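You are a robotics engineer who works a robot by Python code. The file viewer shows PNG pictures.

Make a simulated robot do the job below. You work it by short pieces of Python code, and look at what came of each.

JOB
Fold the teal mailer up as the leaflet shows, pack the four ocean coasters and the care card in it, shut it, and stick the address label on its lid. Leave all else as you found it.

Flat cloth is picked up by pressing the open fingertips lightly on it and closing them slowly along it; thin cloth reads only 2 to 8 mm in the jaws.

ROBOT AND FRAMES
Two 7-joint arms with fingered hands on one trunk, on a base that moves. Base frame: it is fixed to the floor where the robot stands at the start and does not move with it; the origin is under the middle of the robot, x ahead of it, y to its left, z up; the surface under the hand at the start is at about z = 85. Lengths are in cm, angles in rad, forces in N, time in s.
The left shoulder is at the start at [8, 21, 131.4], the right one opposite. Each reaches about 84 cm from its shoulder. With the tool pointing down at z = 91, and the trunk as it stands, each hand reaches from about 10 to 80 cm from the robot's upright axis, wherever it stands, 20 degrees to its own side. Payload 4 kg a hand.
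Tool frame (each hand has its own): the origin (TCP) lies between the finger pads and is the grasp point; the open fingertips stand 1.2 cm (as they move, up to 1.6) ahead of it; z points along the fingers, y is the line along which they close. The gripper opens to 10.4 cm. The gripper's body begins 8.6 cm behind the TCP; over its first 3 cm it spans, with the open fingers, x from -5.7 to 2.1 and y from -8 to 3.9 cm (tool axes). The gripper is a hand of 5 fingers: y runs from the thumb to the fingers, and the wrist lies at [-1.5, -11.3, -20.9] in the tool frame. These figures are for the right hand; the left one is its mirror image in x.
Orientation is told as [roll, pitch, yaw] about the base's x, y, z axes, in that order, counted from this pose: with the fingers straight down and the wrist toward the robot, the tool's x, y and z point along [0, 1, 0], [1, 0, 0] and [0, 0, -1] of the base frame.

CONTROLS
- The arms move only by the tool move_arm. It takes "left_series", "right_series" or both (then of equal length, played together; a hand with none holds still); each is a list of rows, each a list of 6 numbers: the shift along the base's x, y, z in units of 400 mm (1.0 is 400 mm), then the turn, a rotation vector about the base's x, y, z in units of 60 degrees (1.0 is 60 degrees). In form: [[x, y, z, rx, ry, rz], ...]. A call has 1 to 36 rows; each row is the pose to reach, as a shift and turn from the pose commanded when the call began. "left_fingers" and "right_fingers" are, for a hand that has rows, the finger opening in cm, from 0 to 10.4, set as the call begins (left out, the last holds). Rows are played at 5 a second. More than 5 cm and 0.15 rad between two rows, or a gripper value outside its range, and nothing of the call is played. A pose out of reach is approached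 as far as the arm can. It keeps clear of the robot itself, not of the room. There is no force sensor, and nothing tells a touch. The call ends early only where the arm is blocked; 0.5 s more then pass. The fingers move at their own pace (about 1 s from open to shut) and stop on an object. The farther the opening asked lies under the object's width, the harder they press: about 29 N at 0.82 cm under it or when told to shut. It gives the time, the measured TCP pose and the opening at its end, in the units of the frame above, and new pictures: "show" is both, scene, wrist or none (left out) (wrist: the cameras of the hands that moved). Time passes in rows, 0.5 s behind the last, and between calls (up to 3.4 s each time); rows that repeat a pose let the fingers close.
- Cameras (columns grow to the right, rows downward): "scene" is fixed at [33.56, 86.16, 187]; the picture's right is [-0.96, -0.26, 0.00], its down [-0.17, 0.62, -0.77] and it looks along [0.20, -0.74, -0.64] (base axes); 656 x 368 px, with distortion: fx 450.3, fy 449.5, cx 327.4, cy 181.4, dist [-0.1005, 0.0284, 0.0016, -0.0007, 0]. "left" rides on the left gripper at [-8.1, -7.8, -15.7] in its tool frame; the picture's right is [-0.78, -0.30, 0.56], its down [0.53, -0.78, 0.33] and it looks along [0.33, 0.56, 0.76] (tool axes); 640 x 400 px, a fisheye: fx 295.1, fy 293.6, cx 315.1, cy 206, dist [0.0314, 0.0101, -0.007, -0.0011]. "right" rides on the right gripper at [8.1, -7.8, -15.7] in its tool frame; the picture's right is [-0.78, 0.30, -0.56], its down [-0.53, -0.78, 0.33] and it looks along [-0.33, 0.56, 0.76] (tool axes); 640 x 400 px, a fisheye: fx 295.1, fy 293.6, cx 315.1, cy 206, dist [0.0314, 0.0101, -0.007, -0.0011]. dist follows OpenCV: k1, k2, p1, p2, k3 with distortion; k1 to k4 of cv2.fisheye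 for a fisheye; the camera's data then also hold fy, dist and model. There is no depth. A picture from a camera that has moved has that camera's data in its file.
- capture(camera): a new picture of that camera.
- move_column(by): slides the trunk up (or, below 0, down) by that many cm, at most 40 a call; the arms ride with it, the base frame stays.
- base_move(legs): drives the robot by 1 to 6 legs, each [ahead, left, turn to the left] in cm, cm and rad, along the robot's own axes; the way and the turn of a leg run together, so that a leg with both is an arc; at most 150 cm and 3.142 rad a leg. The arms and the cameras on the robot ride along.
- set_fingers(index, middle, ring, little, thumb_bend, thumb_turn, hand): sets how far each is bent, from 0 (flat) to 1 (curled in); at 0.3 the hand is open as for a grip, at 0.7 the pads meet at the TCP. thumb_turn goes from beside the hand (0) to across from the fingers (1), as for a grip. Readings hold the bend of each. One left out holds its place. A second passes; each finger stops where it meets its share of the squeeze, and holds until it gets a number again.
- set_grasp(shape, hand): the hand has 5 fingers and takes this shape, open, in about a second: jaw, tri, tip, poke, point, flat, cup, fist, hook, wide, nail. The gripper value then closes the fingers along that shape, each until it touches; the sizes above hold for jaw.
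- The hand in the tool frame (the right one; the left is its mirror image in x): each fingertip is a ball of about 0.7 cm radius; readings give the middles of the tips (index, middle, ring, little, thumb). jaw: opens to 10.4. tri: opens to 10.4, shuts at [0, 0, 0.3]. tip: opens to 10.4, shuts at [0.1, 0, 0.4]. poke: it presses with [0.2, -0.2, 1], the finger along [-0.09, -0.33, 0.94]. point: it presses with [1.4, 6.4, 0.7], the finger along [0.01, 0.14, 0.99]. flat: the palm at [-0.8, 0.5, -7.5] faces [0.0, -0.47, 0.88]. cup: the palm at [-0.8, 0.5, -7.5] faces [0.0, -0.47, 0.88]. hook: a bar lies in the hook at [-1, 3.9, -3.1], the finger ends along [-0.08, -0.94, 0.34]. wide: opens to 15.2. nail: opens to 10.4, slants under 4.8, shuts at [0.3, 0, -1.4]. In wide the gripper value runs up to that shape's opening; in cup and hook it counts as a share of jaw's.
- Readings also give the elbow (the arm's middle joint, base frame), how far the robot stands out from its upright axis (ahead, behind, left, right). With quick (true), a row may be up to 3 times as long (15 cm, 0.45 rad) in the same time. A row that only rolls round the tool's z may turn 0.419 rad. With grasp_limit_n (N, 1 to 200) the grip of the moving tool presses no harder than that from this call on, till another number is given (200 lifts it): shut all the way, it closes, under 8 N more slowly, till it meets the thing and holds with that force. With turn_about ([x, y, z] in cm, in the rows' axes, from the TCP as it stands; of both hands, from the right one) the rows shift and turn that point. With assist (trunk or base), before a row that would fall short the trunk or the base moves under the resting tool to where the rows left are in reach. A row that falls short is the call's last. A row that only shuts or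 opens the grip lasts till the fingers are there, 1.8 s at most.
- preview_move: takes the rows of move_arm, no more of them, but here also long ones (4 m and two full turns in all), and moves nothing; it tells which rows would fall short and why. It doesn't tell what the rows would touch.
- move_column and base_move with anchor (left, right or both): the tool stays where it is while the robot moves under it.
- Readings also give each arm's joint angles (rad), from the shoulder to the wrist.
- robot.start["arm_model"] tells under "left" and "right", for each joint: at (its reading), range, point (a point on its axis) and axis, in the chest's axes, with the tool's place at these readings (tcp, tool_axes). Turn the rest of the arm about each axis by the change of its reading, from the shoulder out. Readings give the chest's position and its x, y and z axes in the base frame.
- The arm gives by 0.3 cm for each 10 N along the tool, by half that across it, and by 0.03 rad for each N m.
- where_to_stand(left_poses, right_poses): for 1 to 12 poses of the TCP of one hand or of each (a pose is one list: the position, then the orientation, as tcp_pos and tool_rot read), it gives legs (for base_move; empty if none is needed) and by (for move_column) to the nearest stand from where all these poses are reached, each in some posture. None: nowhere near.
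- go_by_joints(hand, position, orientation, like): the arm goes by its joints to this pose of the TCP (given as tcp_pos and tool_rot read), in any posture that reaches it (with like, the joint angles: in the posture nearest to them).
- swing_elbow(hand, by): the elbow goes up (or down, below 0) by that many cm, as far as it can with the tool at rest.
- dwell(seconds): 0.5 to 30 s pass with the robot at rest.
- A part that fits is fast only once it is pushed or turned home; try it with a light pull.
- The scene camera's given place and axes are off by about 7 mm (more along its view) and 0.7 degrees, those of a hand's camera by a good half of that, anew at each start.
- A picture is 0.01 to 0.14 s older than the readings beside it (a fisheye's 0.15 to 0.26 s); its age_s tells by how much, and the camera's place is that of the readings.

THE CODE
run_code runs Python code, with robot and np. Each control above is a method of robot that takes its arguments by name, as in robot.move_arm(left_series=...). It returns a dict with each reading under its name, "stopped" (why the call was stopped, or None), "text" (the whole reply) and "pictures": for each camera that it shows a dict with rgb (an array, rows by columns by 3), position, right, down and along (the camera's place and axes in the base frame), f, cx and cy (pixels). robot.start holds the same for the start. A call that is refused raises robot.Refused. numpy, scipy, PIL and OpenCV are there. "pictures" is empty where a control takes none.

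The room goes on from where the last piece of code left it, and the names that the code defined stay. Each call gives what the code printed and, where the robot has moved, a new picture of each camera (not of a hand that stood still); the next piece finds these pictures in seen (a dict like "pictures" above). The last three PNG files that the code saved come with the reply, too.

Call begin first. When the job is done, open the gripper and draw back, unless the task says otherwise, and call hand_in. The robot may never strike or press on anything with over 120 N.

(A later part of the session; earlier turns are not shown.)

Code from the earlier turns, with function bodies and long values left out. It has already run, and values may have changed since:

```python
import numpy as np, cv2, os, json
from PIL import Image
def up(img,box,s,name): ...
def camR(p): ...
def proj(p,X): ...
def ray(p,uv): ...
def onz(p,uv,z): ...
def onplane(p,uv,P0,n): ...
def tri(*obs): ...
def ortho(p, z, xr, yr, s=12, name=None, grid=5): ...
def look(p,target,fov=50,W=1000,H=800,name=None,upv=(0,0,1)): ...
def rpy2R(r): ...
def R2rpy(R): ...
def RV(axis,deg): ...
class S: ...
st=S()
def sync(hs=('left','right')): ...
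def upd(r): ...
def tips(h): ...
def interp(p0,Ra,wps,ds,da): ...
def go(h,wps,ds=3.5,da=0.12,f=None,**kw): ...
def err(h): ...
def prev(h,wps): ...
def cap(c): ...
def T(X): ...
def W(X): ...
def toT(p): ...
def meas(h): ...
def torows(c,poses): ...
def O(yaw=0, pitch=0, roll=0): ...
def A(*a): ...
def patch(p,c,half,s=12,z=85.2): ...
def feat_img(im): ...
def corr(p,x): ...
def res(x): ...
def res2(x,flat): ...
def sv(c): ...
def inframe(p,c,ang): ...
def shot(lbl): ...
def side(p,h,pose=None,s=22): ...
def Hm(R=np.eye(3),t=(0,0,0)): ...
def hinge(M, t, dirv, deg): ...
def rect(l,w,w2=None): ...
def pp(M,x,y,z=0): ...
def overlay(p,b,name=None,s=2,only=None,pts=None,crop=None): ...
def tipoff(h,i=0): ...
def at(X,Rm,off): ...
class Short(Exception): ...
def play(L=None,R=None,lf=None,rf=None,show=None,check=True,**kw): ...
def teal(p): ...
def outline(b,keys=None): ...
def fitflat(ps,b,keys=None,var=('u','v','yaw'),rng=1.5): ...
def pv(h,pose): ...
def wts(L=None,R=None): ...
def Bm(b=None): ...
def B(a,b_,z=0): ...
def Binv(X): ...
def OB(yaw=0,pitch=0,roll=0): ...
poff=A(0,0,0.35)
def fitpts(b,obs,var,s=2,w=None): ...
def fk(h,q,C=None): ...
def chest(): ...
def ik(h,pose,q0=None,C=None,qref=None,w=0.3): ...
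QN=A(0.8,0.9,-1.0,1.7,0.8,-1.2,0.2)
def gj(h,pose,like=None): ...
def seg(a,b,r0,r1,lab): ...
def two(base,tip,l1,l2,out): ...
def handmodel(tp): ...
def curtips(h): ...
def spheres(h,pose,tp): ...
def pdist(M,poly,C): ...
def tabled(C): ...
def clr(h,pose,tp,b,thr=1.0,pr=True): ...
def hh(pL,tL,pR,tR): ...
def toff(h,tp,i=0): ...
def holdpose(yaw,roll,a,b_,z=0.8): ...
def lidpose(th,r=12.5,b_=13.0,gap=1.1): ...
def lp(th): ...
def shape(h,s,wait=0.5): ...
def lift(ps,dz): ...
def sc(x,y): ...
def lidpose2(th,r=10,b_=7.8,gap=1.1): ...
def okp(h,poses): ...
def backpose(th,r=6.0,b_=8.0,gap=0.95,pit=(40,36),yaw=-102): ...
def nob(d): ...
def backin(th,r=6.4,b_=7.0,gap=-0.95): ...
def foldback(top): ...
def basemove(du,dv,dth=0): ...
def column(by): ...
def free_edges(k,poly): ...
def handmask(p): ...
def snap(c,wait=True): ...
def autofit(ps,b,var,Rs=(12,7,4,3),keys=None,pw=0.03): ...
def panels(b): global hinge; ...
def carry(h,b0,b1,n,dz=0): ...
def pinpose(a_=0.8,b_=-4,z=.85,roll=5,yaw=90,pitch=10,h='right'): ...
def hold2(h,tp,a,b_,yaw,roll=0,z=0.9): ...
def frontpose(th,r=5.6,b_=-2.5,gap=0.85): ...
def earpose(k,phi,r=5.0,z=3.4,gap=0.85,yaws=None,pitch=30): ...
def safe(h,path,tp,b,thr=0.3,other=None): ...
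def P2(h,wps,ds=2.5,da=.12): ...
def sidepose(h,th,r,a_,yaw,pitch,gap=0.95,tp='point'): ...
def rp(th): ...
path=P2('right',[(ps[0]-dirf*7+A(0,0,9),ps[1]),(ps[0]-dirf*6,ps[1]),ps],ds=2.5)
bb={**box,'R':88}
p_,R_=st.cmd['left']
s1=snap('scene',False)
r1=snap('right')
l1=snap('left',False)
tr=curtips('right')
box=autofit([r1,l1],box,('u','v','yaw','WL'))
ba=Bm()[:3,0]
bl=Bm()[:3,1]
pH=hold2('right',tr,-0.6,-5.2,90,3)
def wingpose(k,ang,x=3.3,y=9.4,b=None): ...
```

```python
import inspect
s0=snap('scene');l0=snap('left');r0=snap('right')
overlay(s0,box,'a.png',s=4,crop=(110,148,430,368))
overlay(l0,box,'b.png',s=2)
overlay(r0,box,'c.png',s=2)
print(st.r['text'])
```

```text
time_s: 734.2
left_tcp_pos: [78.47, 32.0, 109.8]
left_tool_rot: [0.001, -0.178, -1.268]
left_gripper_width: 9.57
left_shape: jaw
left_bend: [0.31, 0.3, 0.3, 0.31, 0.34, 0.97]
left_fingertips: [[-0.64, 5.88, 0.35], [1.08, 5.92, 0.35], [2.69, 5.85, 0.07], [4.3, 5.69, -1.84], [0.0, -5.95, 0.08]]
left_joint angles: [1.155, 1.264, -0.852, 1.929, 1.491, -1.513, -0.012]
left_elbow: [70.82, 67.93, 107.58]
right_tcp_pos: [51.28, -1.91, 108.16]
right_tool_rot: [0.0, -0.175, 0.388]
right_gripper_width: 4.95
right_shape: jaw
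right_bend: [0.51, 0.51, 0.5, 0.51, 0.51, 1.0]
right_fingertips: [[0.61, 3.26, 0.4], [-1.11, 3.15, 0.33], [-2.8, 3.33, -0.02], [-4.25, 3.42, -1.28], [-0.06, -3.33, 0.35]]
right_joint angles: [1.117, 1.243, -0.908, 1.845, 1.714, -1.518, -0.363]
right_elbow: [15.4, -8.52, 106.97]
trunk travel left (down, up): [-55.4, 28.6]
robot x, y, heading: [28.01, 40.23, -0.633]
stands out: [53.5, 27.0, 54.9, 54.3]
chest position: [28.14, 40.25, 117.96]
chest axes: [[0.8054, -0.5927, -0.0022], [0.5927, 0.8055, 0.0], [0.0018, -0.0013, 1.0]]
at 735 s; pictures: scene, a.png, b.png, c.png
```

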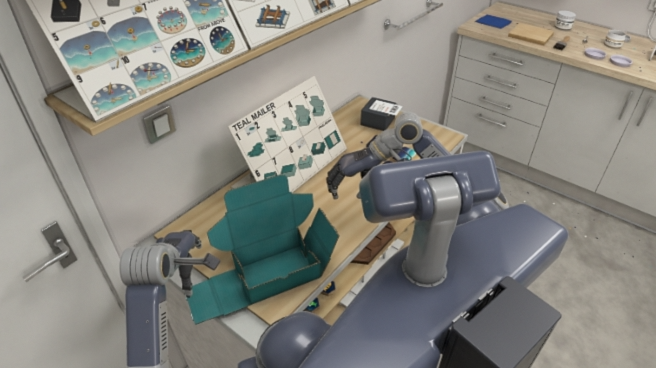

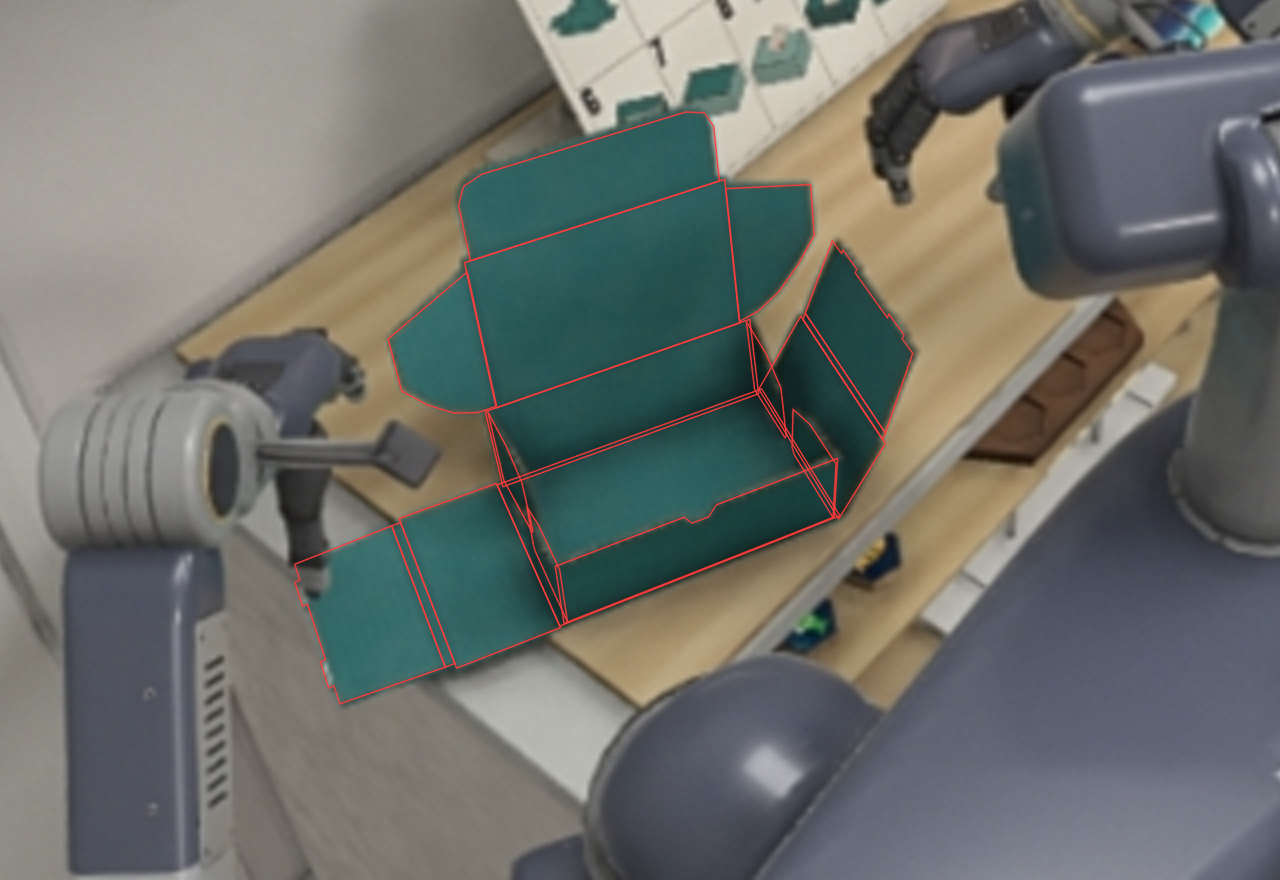

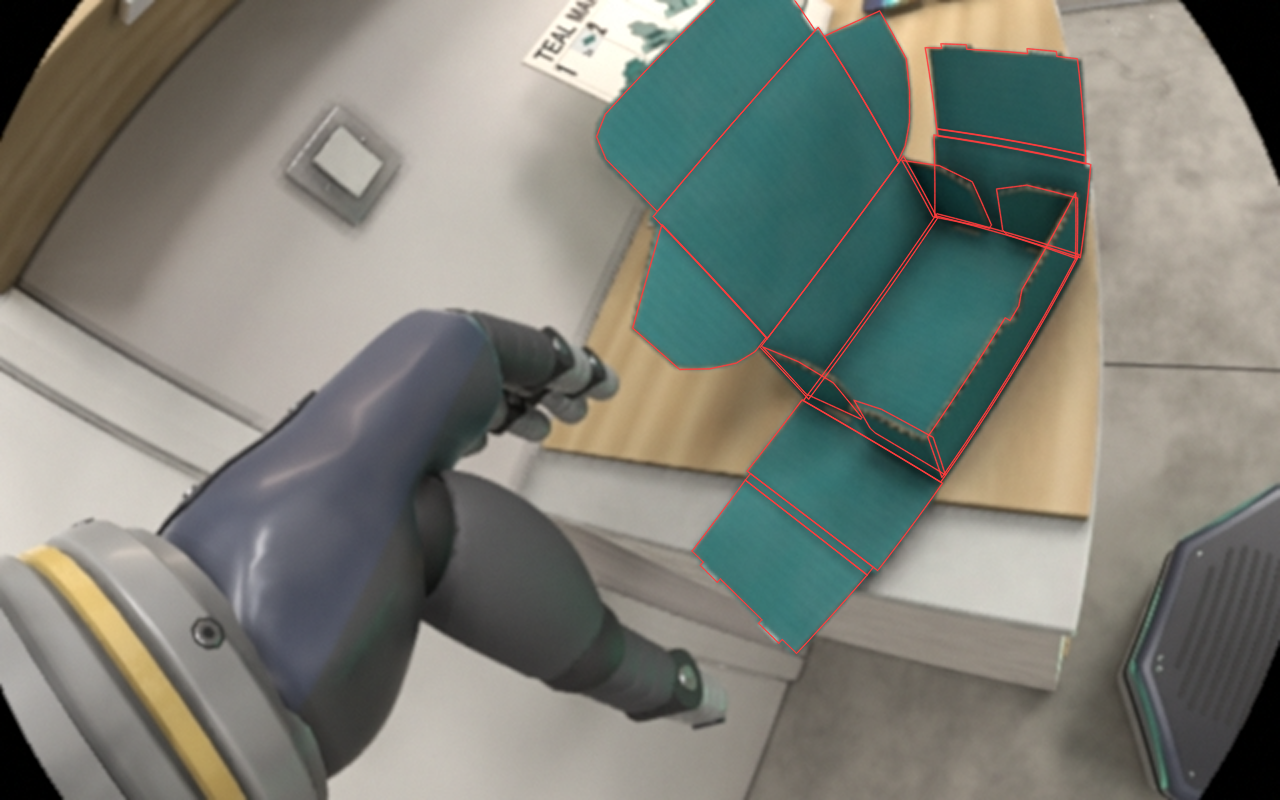

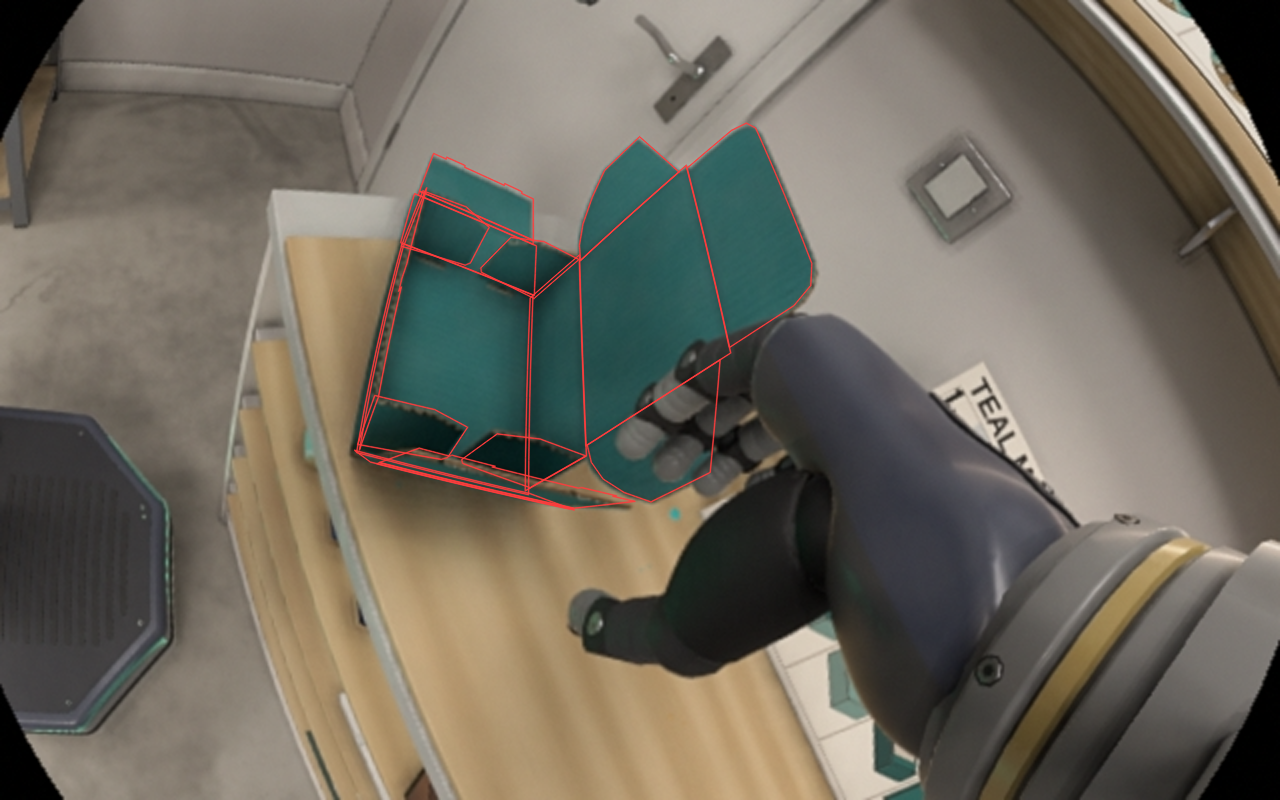

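```python
for a_,b_,yw,rl in [(-0.6,-4,90,3),(-0.6,-3.5,90,3),(-0.6,-3,90,3),(-0.6,-2,90,3),(-0.6,-3,80,3),(-1,-3,70,3),(-1,-2,60,3)]:
    p_=hold2('right',tr,a_,b_,yw,rl)
    print(a_,b_,yw,nob(clr('right',p_,tr,box,1.2)),pv('right',p_))
for ang in [15,0,-16]:
    wp=wingpose('WL',ang);print(ang,wp[0],nob(clr('left',wp,'shut',box,1.2)),pv('left',wp),hh(wp,'shut',hold2('right',tr,-0.6,-3,90,3),tr))
```

```text
-0.6 -4 90 {'FR:thumb_tip': 0.6, 'FR:thumb': 0.1, 'KR:thumb_tip': 1.0, 'KR:thumb': 1.0} every row is in reach
-0.6 -3.5 90 {'FR:thumb_tip': 1.1, 'FR:thumb': 0.6} every row is in reach
-0.6 -3 90 {'FR:thumb': 1.1} every row is in reach
-0.6 -2 90 {} every row is in reach
-0.6 -3 80 {} every row is in reach
-1 -3 70 {} every row is in reach
-1 -2 60 {} every row is in reach
15 [ 70.55  44.79 103.08] {'WL:ring_tip': -0.1, 'WL:index': 0.8, 'WL:thumb_tip': -0.1, 'WL:middle_tip': -0.2, 'WL:index_tip': -0.2, 'WL:little_tip': 0.9, 'WL:thumb': 1.1, 'WL:middle': 0.8, 'WL:ring': 1.0} every row is in reach (13.2, 'thumb_tip', 'palm')
0 [ 71.38  44.55 103.  ] {'WL:thumb_tip': -0.8, 'WL:middle_tip': 0.9, 'WL:index_tip': 0.5, 'WL:thumb': 0.2} every row is in reach (13.5, 'index_tip', 'little')
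-16 [ 72.16  44.07 102.92] {'WL:thumb_tip': -0.8, 'WL:index_tip': 1.1, 'WL:thumb': -0.8} every row is in reach (13.6, 'index_tip', 'little')
at 739 s; pictures: scene
```

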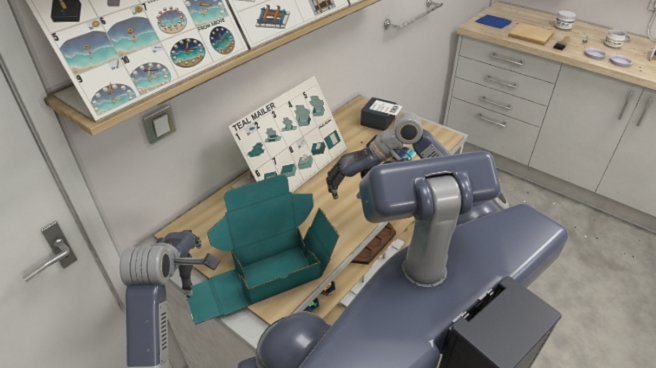

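```python
pH=hold2('right',tr,-0.8,-2.5,85,3)
print(nob(clr('right',pH,tr,box,1.5)))
path=P2('right',[lift(pH,19),lift(pH,9),lift(pH,1.5)],3)
safe('right',path,tr,box,0.6,other=(st.cmd['left'],'jaw'))
play(R=path)
go('right',[lift(pH,-0.9)],ds=0.8)
print(err('right'))
wp=wingpose('WL',14.6)
back=lambda ps,d:(ps[0]-ps[1][:,2]*d,ps[1])
path=P2('left',[back(wp,9)],3)
print([ (i,c) for i,c in enumerate(clr('left',p_,'jaw',box,1.0) for p_ in path) if c])
play(L=path,lf=4.0)
l0=snap('left');overlay(l0,box,'b.png',s=2,pts=[wp[0]]+list(tips('left')))
print(st.r['left_joint angles'])
```

```text
{'base:index': 1.3, 'base:middle': 1.4}
(array([-0.01,  0.14,  0.8 ]), array([-0.08,  0.07,  0.01]))
[]
[0.394, 1.712, -1.162, 1.262, 1.121, -1.651, 0.819]
at 749 s; pictures: scene, right, left, b.png
```

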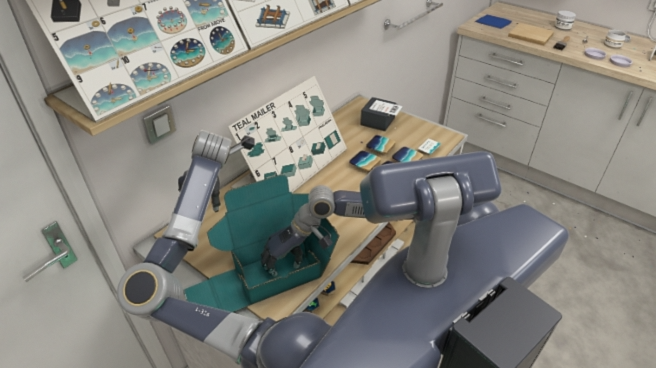

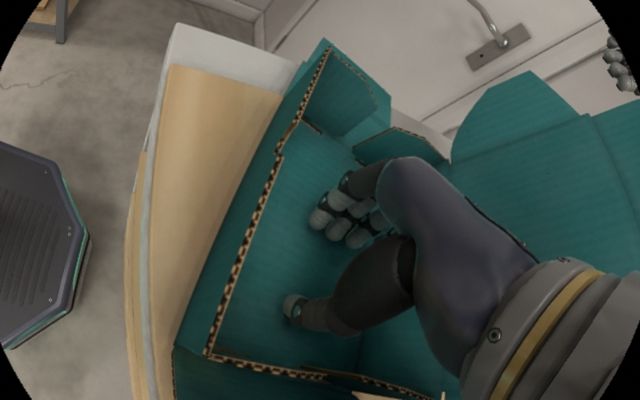

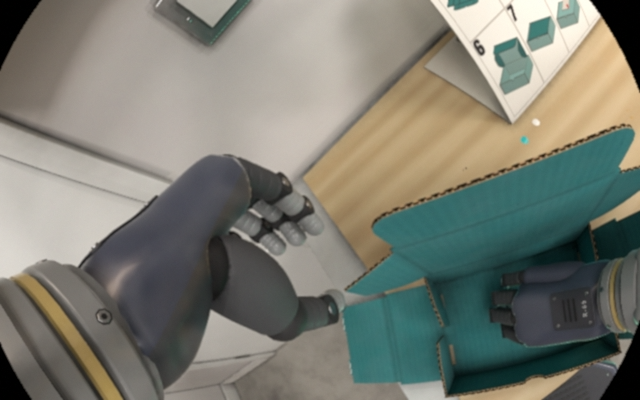

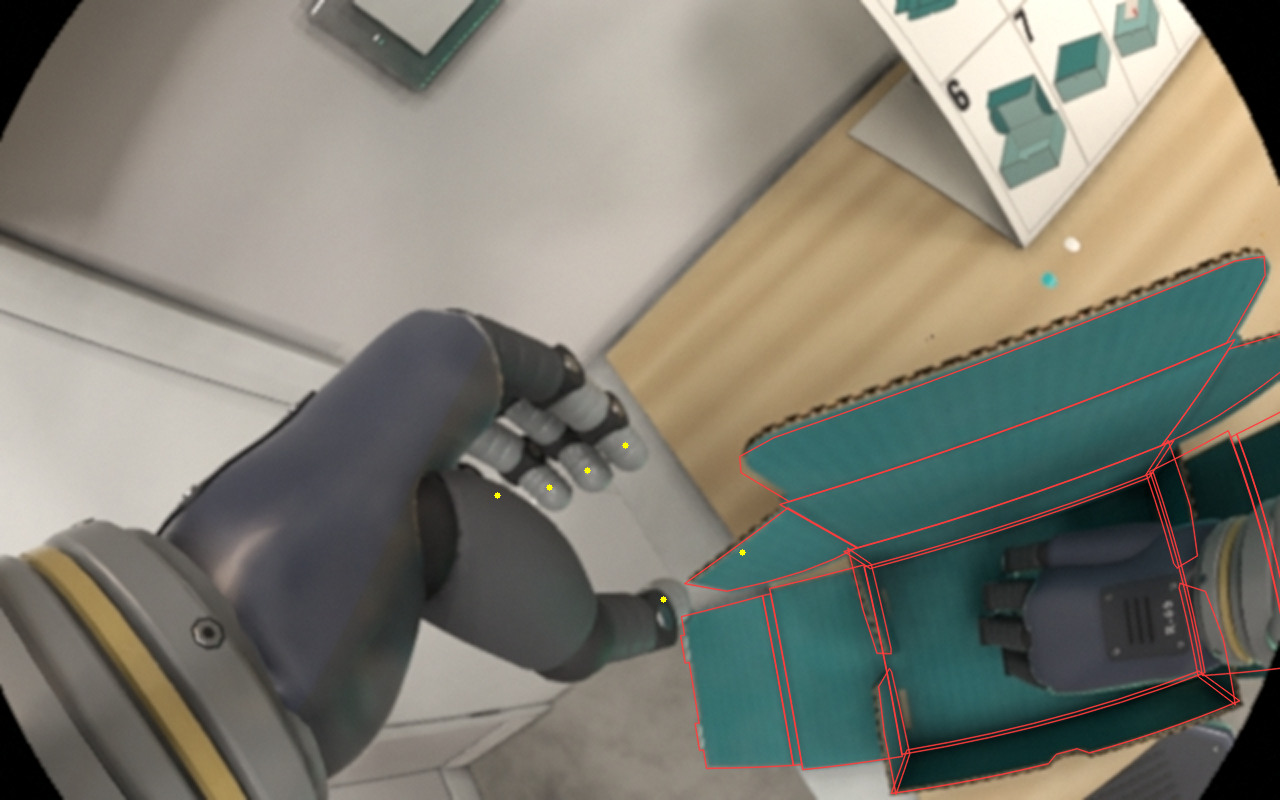

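```python
tl=curtips('left')
path=P2('left',[wp],2)
print([ (i,c) for i,c in enumerate(clr('left',p_,tl,box,0.6) for p_ in path) if c])
play(L=path)
play(L=[wp]*2,lf=0,grasp_limit_n=28)
print(st.r['left_gripper_width'],err('left'))
play(L=[wingpose('WL',a_) for a_ in (10,5,0,-5,-10,-14,-17,-17)])
print(err('left'))
l0=snap('left');overlay(l0,{**box,'WL':-17},'a.png',s=2)
play(L=[wingpose('WL',a_) for a_ in (-12,-7,-3)])
play(L=[st.cmd['left']]*2,lf=4)
go('left',[back(st.cmd['left'],7)],ds=2)
l0=snap('left');overlay(l0,{**box,'WL':0},'b.png',s=2)
```

```text
[]
0.0 (array([-0.07, -0.02, -0.16]), array([ 0.04, -0.16, -0.24]))
(array([-0.07,  0.18, -0.34]), array([-0.34,  0.11,  0.05]))
at 761 s; pictures: scene, left, a.png, b.png
```

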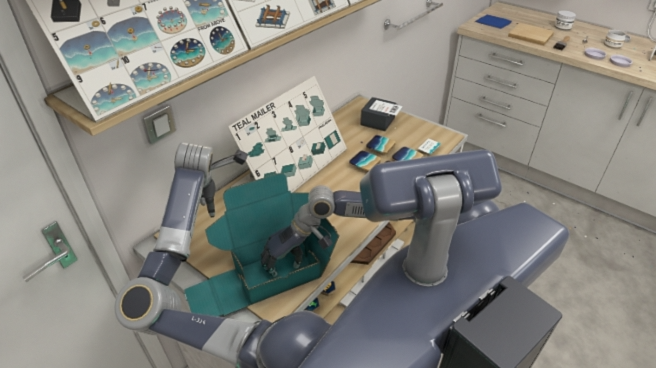

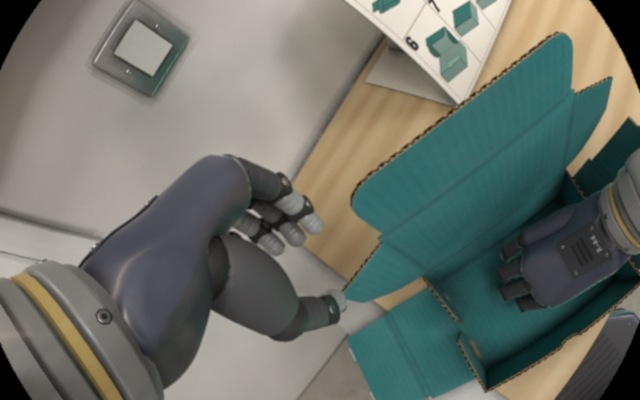

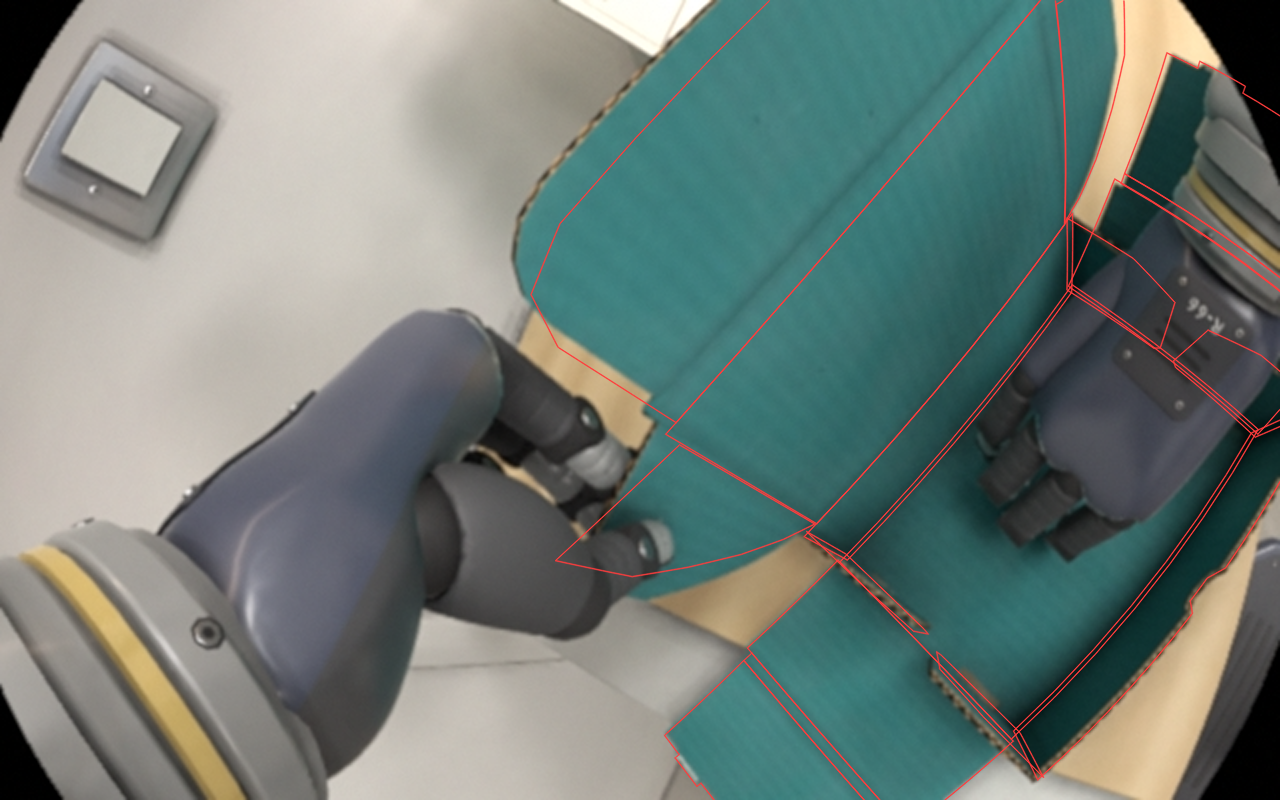

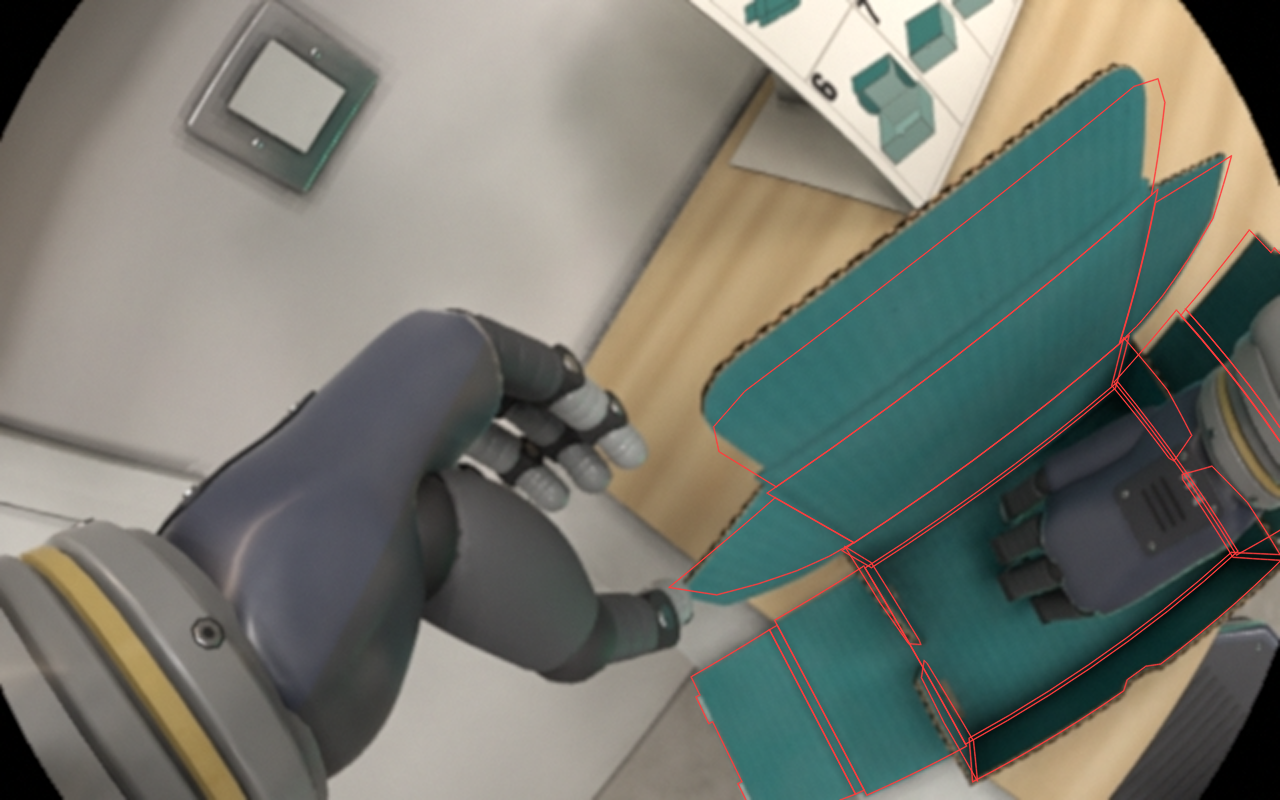

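```python
s0=snap('scene');r0=snap('right')
b2=autofit([s0,l0,r0],{**box,'WL':8,'D':0},['K','D','WL','WR','U'])
overlay(l0,b2,'a.png',s=2);overlay(r0,b2,'b.png',s=2);overlay(s0,b2,'c.png',s=4,crop=(110,148,430,368))
for k,(M,poly) in panels(b2).items():
    if k in('WL','L2','D'): print(k,[Binv(pp(M,*q)).round(1) for q in poly])
```

```text
{'K': 83.09, 'D': -0.81, 'WL': 5.9, 'WR': 0.81, 'U': -0.46} {'KL': 6, 'L': 37, 'L2': 43, 'R': 7, 'WL': 47, 'WR': 19, 'U': 51, 'F': 36, 'FL': 10, 'KR': 5, 'R2': 1} 0.6
L2 [array([ 6.4, 18.1,  0. ]), array([ 6.1, 25. ,  0. ]), array([ 4.6, 25. ,  0. ]), array([ 4.6, 25.4,  0. ]), array([ 2.4, 25.4,  0. ]), array([ 2.4, 25. ,  0. ]), array([-2.4, 25. ,  0. ]), array([-2.4, 25.4,  0. ]), array([-4.6, 25.4,  0. ]), array([-4.6, 25. ,  0. ]), array([-6.1, 25. ,  0. ]), array([-6.4, 18.1,  0. ])]
D [array([ 7.3, -9.2,  6.9]), array([ 9.1, -9.2, 19.8]), array([ 9.1,  9.2, 19.8]), array([7.3, 9.2, 6.9])]
WL [array([7.3, 9.2, 7.1]), array([ 7.2, 10.6,  7.4]), array([ 7.2, 12.3,  8.5]), array([ 7.3, 14. , 10.4]), array([ 7.4, 15.4, 12.6]), array([ 8. , 15.4, 17.1]), array([ 8.9,  9.2, 19. ])]
at 762 s; pictures: scene, a.png, b.png, c.png
```

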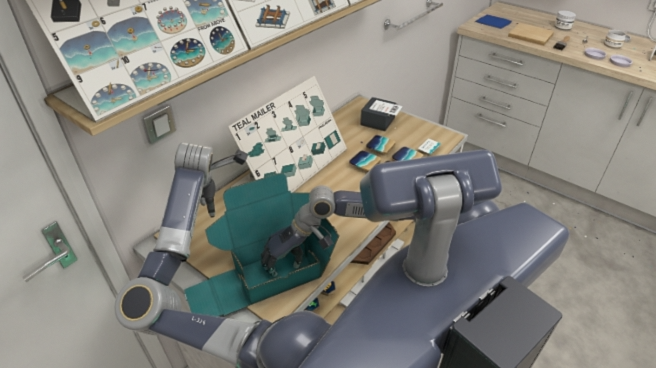

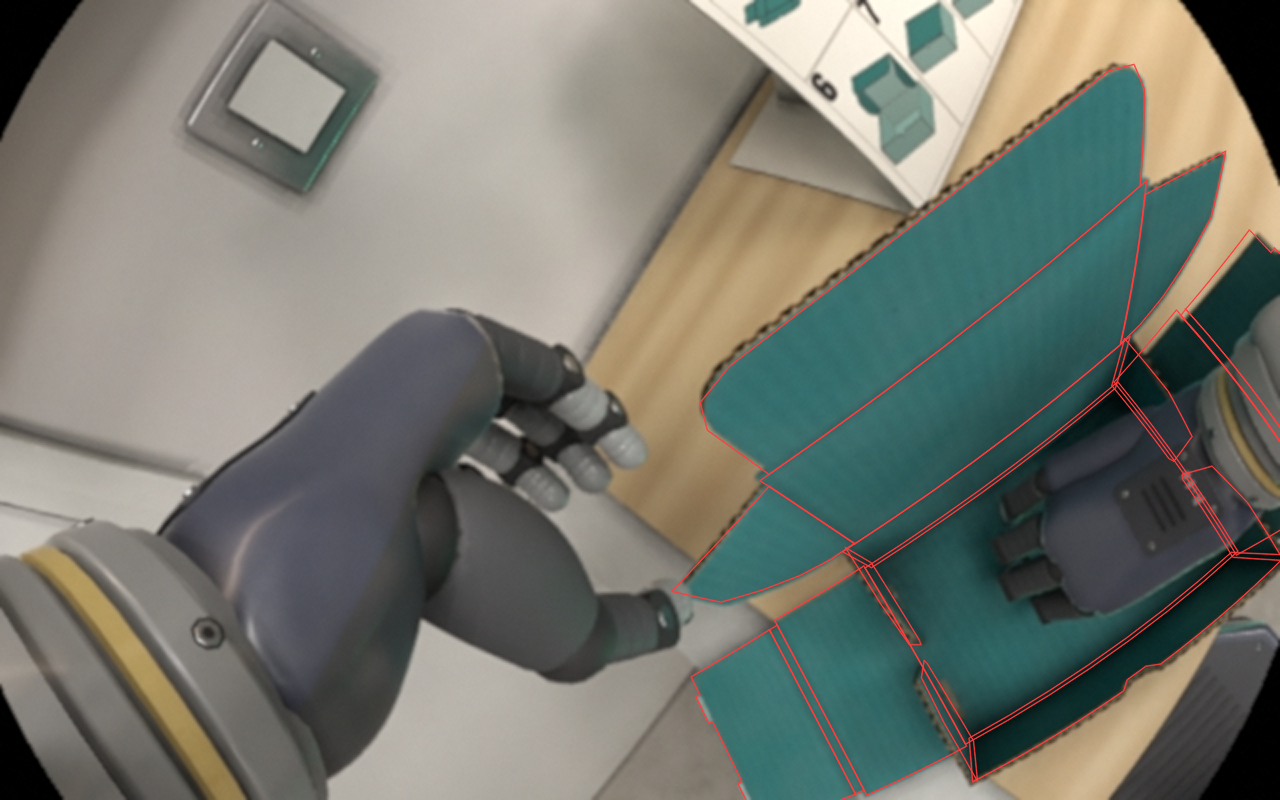

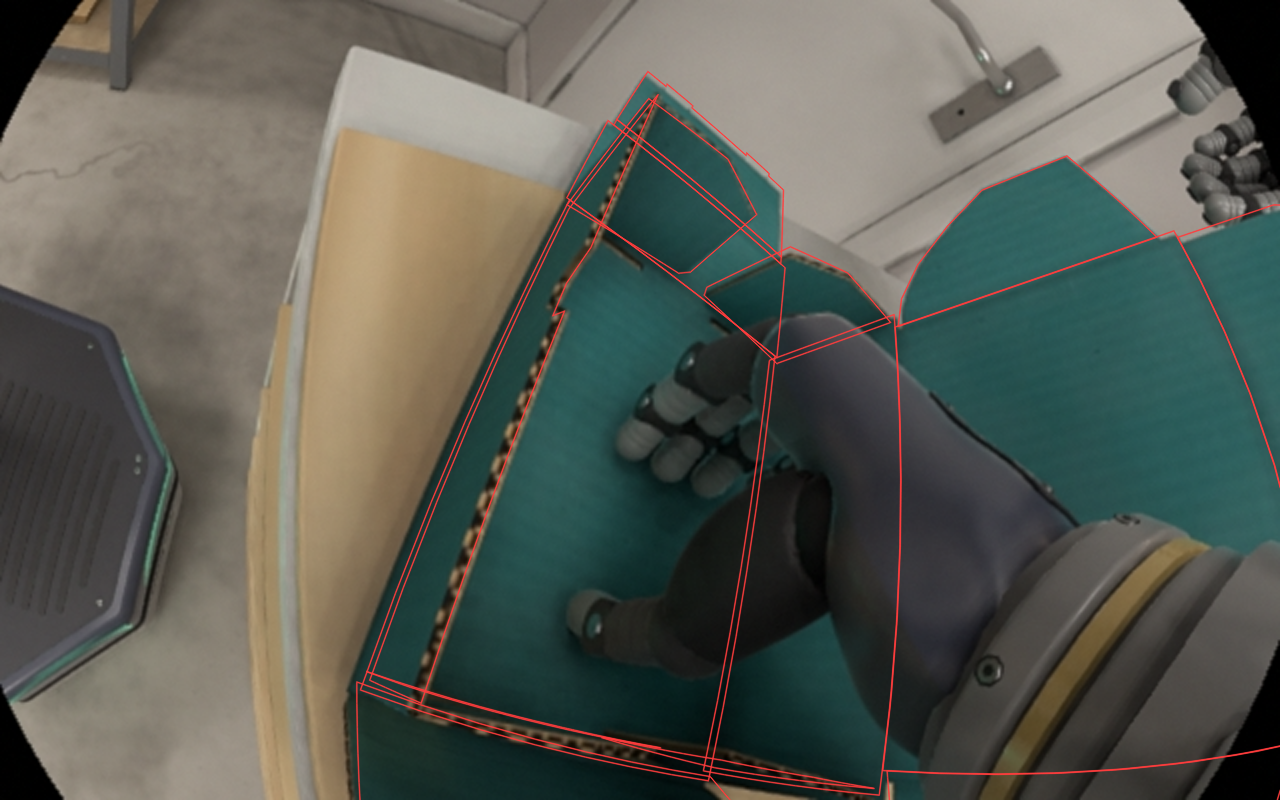

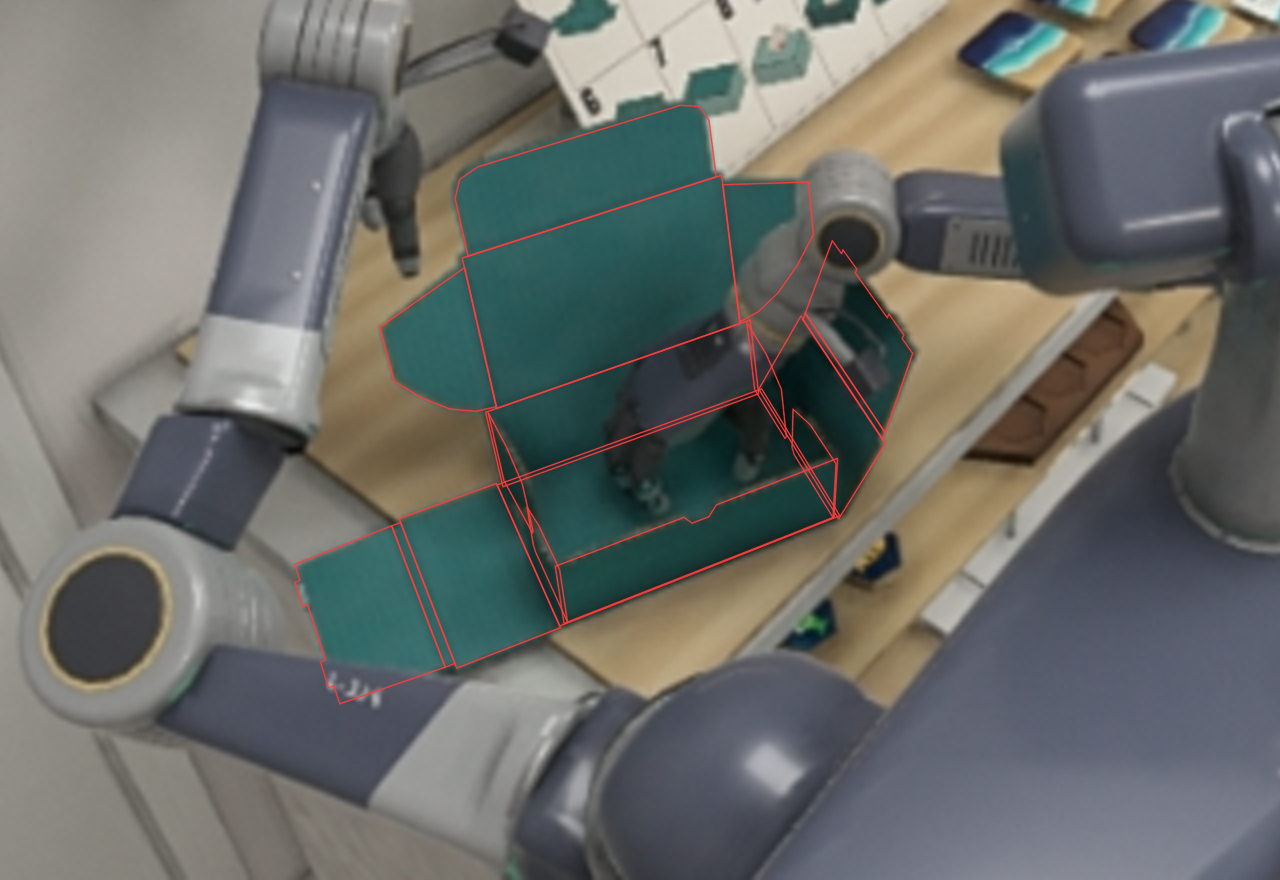

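```python
box=b2
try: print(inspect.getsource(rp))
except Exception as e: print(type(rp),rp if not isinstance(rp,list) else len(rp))
def lpath(yaw0,pit0):
    out=[]
    for th,r_,a_,yw,pt in [(-9,12.6,-4,yaw0,pit0),(0,12.6,-4,yaw0,pit0),(10,12.3,-3.8,yaw0,pit0),(20,11.8,-3.5,yaw0+3,pit0),(30,11,-3,yaw0+8,pit0-3),(40,9.8,-2.5,yaw0+14,pit0-8),(50,8.2,-2,65,48),(58,6.6,-1.5,75,42),(68,6.2,-1,80,38),(80,6.2,-1,85,35),(92,6.2,-1,85,35)]:
        out.append((th,sidepose('left',th,r_,a_,yw,pt)))
    return out
for y0 in (30,45,60):
    L_=lpath(y0,62)
    print(y0,okp('left',[p_ for _,p_ in L_]))
    q=QN if not isinstance(QN,dict) else QN['left']
    for th,p_ in L_:
        q,e,el=ik('left',p_,q)
        print('  ',th,p_[0].round(1),{k:v for k,v in clr('left',p_,'point',{**box,'L':max(th,0)},0.7).items()},round(e,2),np.round(q,2),el.round(0),hh(p_,'point',st.cmd['right'],tr)[0])
```

```text
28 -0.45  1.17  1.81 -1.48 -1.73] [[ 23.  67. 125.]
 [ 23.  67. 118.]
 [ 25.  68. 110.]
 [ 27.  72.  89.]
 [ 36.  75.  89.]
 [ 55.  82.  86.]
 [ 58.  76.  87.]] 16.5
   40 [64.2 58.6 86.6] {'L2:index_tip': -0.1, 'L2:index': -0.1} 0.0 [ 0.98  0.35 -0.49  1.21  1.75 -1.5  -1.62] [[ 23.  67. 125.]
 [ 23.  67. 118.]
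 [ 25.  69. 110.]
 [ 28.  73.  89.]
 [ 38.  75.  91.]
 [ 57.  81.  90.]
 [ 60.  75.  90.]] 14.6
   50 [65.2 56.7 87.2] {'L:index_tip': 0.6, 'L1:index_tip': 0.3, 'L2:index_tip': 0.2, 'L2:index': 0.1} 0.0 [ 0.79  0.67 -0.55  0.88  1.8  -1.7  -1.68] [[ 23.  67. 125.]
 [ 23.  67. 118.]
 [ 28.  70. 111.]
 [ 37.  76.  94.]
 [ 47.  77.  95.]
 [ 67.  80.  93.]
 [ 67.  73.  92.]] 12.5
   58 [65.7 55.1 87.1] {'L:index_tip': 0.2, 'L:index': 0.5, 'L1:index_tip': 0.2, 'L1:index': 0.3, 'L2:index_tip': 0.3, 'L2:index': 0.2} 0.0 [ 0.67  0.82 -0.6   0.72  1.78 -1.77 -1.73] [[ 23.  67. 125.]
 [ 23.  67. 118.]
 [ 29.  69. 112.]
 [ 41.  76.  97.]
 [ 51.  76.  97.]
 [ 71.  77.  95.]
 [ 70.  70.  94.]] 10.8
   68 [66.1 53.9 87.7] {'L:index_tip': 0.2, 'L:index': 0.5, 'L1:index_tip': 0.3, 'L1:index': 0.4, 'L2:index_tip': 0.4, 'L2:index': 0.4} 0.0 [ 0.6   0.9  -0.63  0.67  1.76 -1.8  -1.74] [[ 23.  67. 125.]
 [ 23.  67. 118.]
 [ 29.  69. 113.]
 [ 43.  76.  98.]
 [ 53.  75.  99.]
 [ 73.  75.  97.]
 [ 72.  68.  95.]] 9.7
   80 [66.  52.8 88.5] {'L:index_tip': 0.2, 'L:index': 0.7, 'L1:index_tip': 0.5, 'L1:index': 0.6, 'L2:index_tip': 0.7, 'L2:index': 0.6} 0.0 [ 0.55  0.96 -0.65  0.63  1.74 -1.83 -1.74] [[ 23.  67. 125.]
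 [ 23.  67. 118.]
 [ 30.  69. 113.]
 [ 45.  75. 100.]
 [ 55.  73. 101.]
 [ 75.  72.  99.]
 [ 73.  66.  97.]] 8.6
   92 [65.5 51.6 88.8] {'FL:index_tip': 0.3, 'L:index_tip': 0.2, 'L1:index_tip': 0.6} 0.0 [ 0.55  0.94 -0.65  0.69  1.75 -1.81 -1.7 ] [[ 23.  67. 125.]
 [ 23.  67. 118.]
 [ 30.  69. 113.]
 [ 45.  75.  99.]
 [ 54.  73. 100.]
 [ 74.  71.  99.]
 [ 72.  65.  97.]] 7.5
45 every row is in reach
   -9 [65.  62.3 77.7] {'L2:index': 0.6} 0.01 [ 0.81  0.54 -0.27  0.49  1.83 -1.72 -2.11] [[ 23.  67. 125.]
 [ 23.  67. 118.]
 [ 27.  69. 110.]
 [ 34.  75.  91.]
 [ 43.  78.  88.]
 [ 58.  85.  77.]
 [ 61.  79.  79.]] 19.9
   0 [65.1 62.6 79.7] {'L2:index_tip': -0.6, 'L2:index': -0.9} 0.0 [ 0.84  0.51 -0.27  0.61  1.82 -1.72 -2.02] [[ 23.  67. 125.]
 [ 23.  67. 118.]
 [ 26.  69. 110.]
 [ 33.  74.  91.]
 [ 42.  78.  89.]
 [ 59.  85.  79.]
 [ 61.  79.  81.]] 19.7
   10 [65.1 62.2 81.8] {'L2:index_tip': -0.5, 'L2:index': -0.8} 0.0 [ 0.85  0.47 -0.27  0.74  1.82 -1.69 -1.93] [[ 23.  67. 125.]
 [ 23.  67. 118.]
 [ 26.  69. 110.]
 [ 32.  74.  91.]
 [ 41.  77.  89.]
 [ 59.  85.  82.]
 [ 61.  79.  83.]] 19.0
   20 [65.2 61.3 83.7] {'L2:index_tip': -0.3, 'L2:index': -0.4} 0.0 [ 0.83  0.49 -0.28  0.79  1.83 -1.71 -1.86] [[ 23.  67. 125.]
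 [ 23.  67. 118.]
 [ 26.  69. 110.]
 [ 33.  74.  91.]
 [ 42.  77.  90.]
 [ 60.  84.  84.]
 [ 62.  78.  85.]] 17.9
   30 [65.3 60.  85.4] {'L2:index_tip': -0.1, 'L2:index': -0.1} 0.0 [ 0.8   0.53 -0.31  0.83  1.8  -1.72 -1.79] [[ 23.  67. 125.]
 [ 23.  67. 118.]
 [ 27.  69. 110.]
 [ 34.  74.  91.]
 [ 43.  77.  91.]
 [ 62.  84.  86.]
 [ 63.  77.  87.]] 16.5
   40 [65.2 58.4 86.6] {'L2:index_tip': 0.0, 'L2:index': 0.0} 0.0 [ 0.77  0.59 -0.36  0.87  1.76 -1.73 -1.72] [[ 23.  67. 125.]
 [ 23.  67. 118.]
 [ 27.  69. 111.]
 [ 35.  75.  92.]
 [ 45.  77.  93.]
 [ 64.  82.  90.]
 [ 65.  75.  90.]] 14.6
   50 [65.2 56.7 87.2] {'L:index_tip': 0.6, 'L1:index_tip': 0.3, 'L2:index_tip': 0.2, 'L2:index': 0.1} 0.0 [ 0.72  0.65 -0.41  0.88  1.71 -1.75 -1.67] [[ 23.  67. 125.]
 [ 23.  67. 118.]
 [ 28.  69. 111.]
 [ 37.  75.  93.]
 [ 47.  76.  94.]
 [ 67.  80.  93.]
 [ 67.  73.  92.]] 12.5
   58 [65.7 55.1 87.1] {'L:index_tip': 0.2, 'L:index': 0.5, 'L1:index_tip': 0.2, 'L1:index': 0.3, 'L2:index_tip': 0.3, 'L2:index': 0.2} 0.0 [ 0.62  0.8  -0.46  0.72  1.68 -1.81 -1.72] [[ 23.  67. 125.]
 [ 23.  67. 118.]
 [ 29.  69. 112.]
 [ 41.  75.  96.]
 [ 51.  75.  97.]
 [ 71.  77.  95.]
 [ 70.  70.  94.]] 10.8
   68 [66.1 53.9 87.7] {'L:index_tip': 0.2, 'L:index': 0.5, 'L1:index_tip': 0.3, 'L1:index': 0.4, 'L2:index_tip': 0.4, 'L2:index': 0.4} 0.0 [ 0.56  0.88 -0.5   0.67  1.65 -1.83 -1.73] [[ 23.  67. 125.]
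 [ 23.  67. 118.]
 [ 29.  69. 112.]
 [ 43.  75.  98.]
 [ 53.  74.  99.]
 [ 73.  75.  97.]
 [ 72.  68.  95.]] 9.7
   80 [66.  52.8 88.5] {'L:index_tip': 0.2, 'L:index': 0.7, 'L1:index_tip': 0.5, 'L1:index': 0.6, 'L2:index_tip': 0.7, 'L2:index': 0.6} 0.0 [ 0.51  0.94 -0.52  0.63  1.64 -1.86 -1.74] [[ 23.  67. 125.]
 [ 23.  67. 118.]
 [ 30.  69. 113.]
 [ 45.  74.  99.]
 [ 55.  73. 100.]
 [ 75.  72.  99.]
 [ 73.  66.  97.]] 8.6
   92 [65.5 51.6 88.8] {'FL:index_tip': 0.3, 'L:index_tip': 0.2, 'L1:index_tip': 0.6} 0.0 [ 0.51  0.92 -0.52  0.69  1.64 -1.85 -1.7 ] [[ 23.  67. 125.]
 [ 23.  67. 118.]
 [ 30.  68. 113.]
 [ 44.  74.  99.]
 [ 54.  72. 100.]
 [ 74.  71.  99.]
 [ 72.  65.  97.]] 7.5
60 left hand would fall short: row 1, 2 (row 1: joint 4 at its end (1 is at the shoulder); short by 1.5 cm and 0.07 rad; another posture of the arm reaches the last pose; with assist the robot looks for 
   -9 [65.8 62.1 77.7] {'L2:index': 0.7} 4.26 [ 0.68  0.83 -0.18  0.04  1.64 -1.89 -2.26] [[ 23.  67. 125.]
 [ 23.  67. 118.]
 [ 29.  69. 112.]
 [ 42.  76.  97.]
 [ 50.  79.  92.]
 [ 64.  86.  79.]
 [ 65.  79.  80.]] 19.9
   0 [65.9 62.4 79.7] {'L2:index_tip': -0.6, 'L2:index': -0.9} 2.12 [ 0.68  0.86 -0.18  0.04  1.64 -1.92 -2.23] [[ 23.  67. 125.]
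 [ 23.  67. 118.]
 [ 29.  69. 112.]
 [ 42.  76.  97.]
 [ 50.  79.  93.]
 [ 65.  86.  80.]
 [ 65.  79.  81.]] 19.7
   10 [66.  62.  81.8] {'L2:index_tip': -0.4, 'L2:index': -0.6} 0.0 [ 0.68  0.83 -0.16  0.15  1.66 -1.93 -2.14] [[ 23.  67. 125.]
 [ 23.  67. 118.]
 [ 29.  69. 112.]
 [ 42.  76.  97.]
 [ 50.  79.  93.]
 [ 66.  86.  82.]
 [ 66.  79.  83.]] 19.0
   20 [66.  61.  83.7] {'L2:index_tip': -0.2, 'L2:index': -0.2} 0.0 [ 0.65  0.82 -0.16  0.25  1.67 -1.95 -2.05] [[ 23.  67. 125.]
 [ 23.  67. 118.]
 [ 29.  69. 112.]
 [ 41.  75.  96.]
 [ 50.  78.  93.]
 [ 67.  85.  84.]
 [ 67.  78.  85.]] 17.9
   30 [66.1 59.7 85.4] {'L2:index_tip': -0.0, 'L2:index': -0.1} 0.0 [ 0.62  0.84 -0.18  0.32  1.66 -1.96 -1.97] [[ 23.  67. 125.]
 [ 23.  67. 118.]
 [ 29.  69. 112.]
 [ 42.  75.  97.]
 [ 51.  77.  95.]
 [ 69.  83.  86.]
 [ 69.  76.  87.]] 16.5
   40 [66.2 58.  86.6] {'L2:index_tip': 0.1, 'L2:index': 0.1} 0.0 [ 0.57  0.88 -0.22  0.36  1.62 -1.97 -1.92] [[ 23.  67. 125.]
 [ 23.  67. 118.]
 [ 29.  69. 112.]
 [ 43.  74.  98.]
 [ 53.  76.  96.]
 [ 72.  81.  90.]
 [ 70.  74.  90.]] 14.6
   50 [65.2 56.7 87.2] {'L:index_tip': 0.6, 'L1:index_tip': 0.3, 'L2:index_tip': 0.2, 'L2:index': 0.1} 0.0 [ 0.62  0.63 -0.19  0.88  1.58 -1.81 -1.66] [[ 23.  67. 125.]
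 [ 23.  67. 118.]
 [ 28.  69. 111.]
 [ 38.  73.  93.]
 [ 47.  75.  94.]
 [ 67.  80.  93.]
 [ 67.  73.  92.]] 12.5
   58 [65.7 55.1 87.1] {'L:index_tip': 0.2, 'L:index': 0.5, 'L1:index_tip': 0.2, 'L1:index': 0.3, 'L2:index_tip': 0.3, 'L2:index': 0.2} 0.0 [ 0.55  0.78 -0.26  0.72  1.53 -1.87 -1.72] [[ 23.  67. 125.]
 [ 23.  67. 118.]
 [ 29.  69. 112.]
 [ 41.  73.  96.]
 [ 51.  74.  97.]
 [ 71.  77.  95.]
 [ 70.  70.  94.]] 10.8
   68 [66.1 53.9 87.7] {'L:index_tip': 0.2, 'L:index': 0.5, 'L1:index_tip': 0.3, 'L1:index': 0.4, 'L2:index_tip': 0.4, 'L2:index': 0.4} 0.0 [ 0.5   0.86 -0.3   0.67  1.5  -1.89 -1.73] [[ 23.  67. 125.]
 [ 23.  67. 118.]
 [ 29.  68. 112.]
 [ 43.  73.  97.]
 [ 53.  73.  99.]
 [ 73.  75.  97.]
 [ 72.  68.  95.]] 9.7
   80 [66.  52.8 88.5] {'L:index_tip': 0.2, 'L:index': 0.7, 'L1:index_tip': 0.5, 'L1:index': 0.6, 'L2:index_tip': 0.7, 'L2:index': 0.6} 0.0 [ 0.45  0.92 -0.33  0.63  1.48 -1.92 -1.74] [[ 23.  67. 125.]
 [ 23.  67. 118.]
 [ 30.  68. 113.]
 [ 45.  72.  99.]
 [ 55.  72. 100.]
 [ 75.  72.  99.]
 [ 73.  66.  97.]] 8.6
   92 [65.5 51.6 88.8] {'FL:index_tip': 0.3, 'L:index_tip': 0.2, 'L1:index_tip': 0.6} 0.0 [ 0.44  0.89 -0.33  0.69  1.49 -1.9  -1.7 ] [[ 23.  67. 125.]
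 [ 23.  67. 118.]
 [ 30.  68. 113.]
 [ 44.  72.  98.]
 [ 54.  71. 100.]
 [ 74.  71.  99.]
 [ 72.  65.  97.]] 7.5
at 762 s; pictures: scene
```

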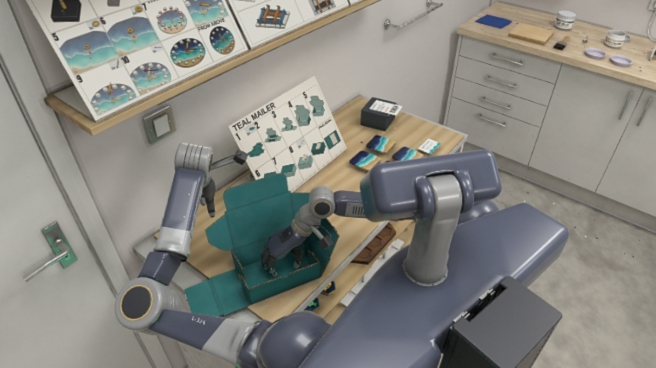

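```python
go('left',[(A(64,58,112),O(-50,10))])
shape('left','point')
L_=lpath(35,60)
p0=sidepose('left',-12,12.6,-4,35,60)
pout=(p0[0]+Bm()[:3,1]*5.5-Bm()[:3,0]*2,p0[1])
path=P2('left',[lift(pout,20),lift(pout,8),pout,p0],3)
print([(i,c) for i,c in enumerate(clr('left',p_,'point',box,1.0) for p_ in path) if c])
print(okp('left',path))
safe('left',path,'point',box,0.3,other=(st.cmd['right'],tr))
play(L=path)
l0=snap('left');overlay(l0,box,'a.png',s=2,pts=tips('left')[:1])
print(st.r['left_joint angles'])
```

```text
[]
every row is in reach
[1.155, 0.379, -0.747, 0.782, 2.049, -1.478, -2.082]
at 770 s; pictures: scene, left, a.png
```

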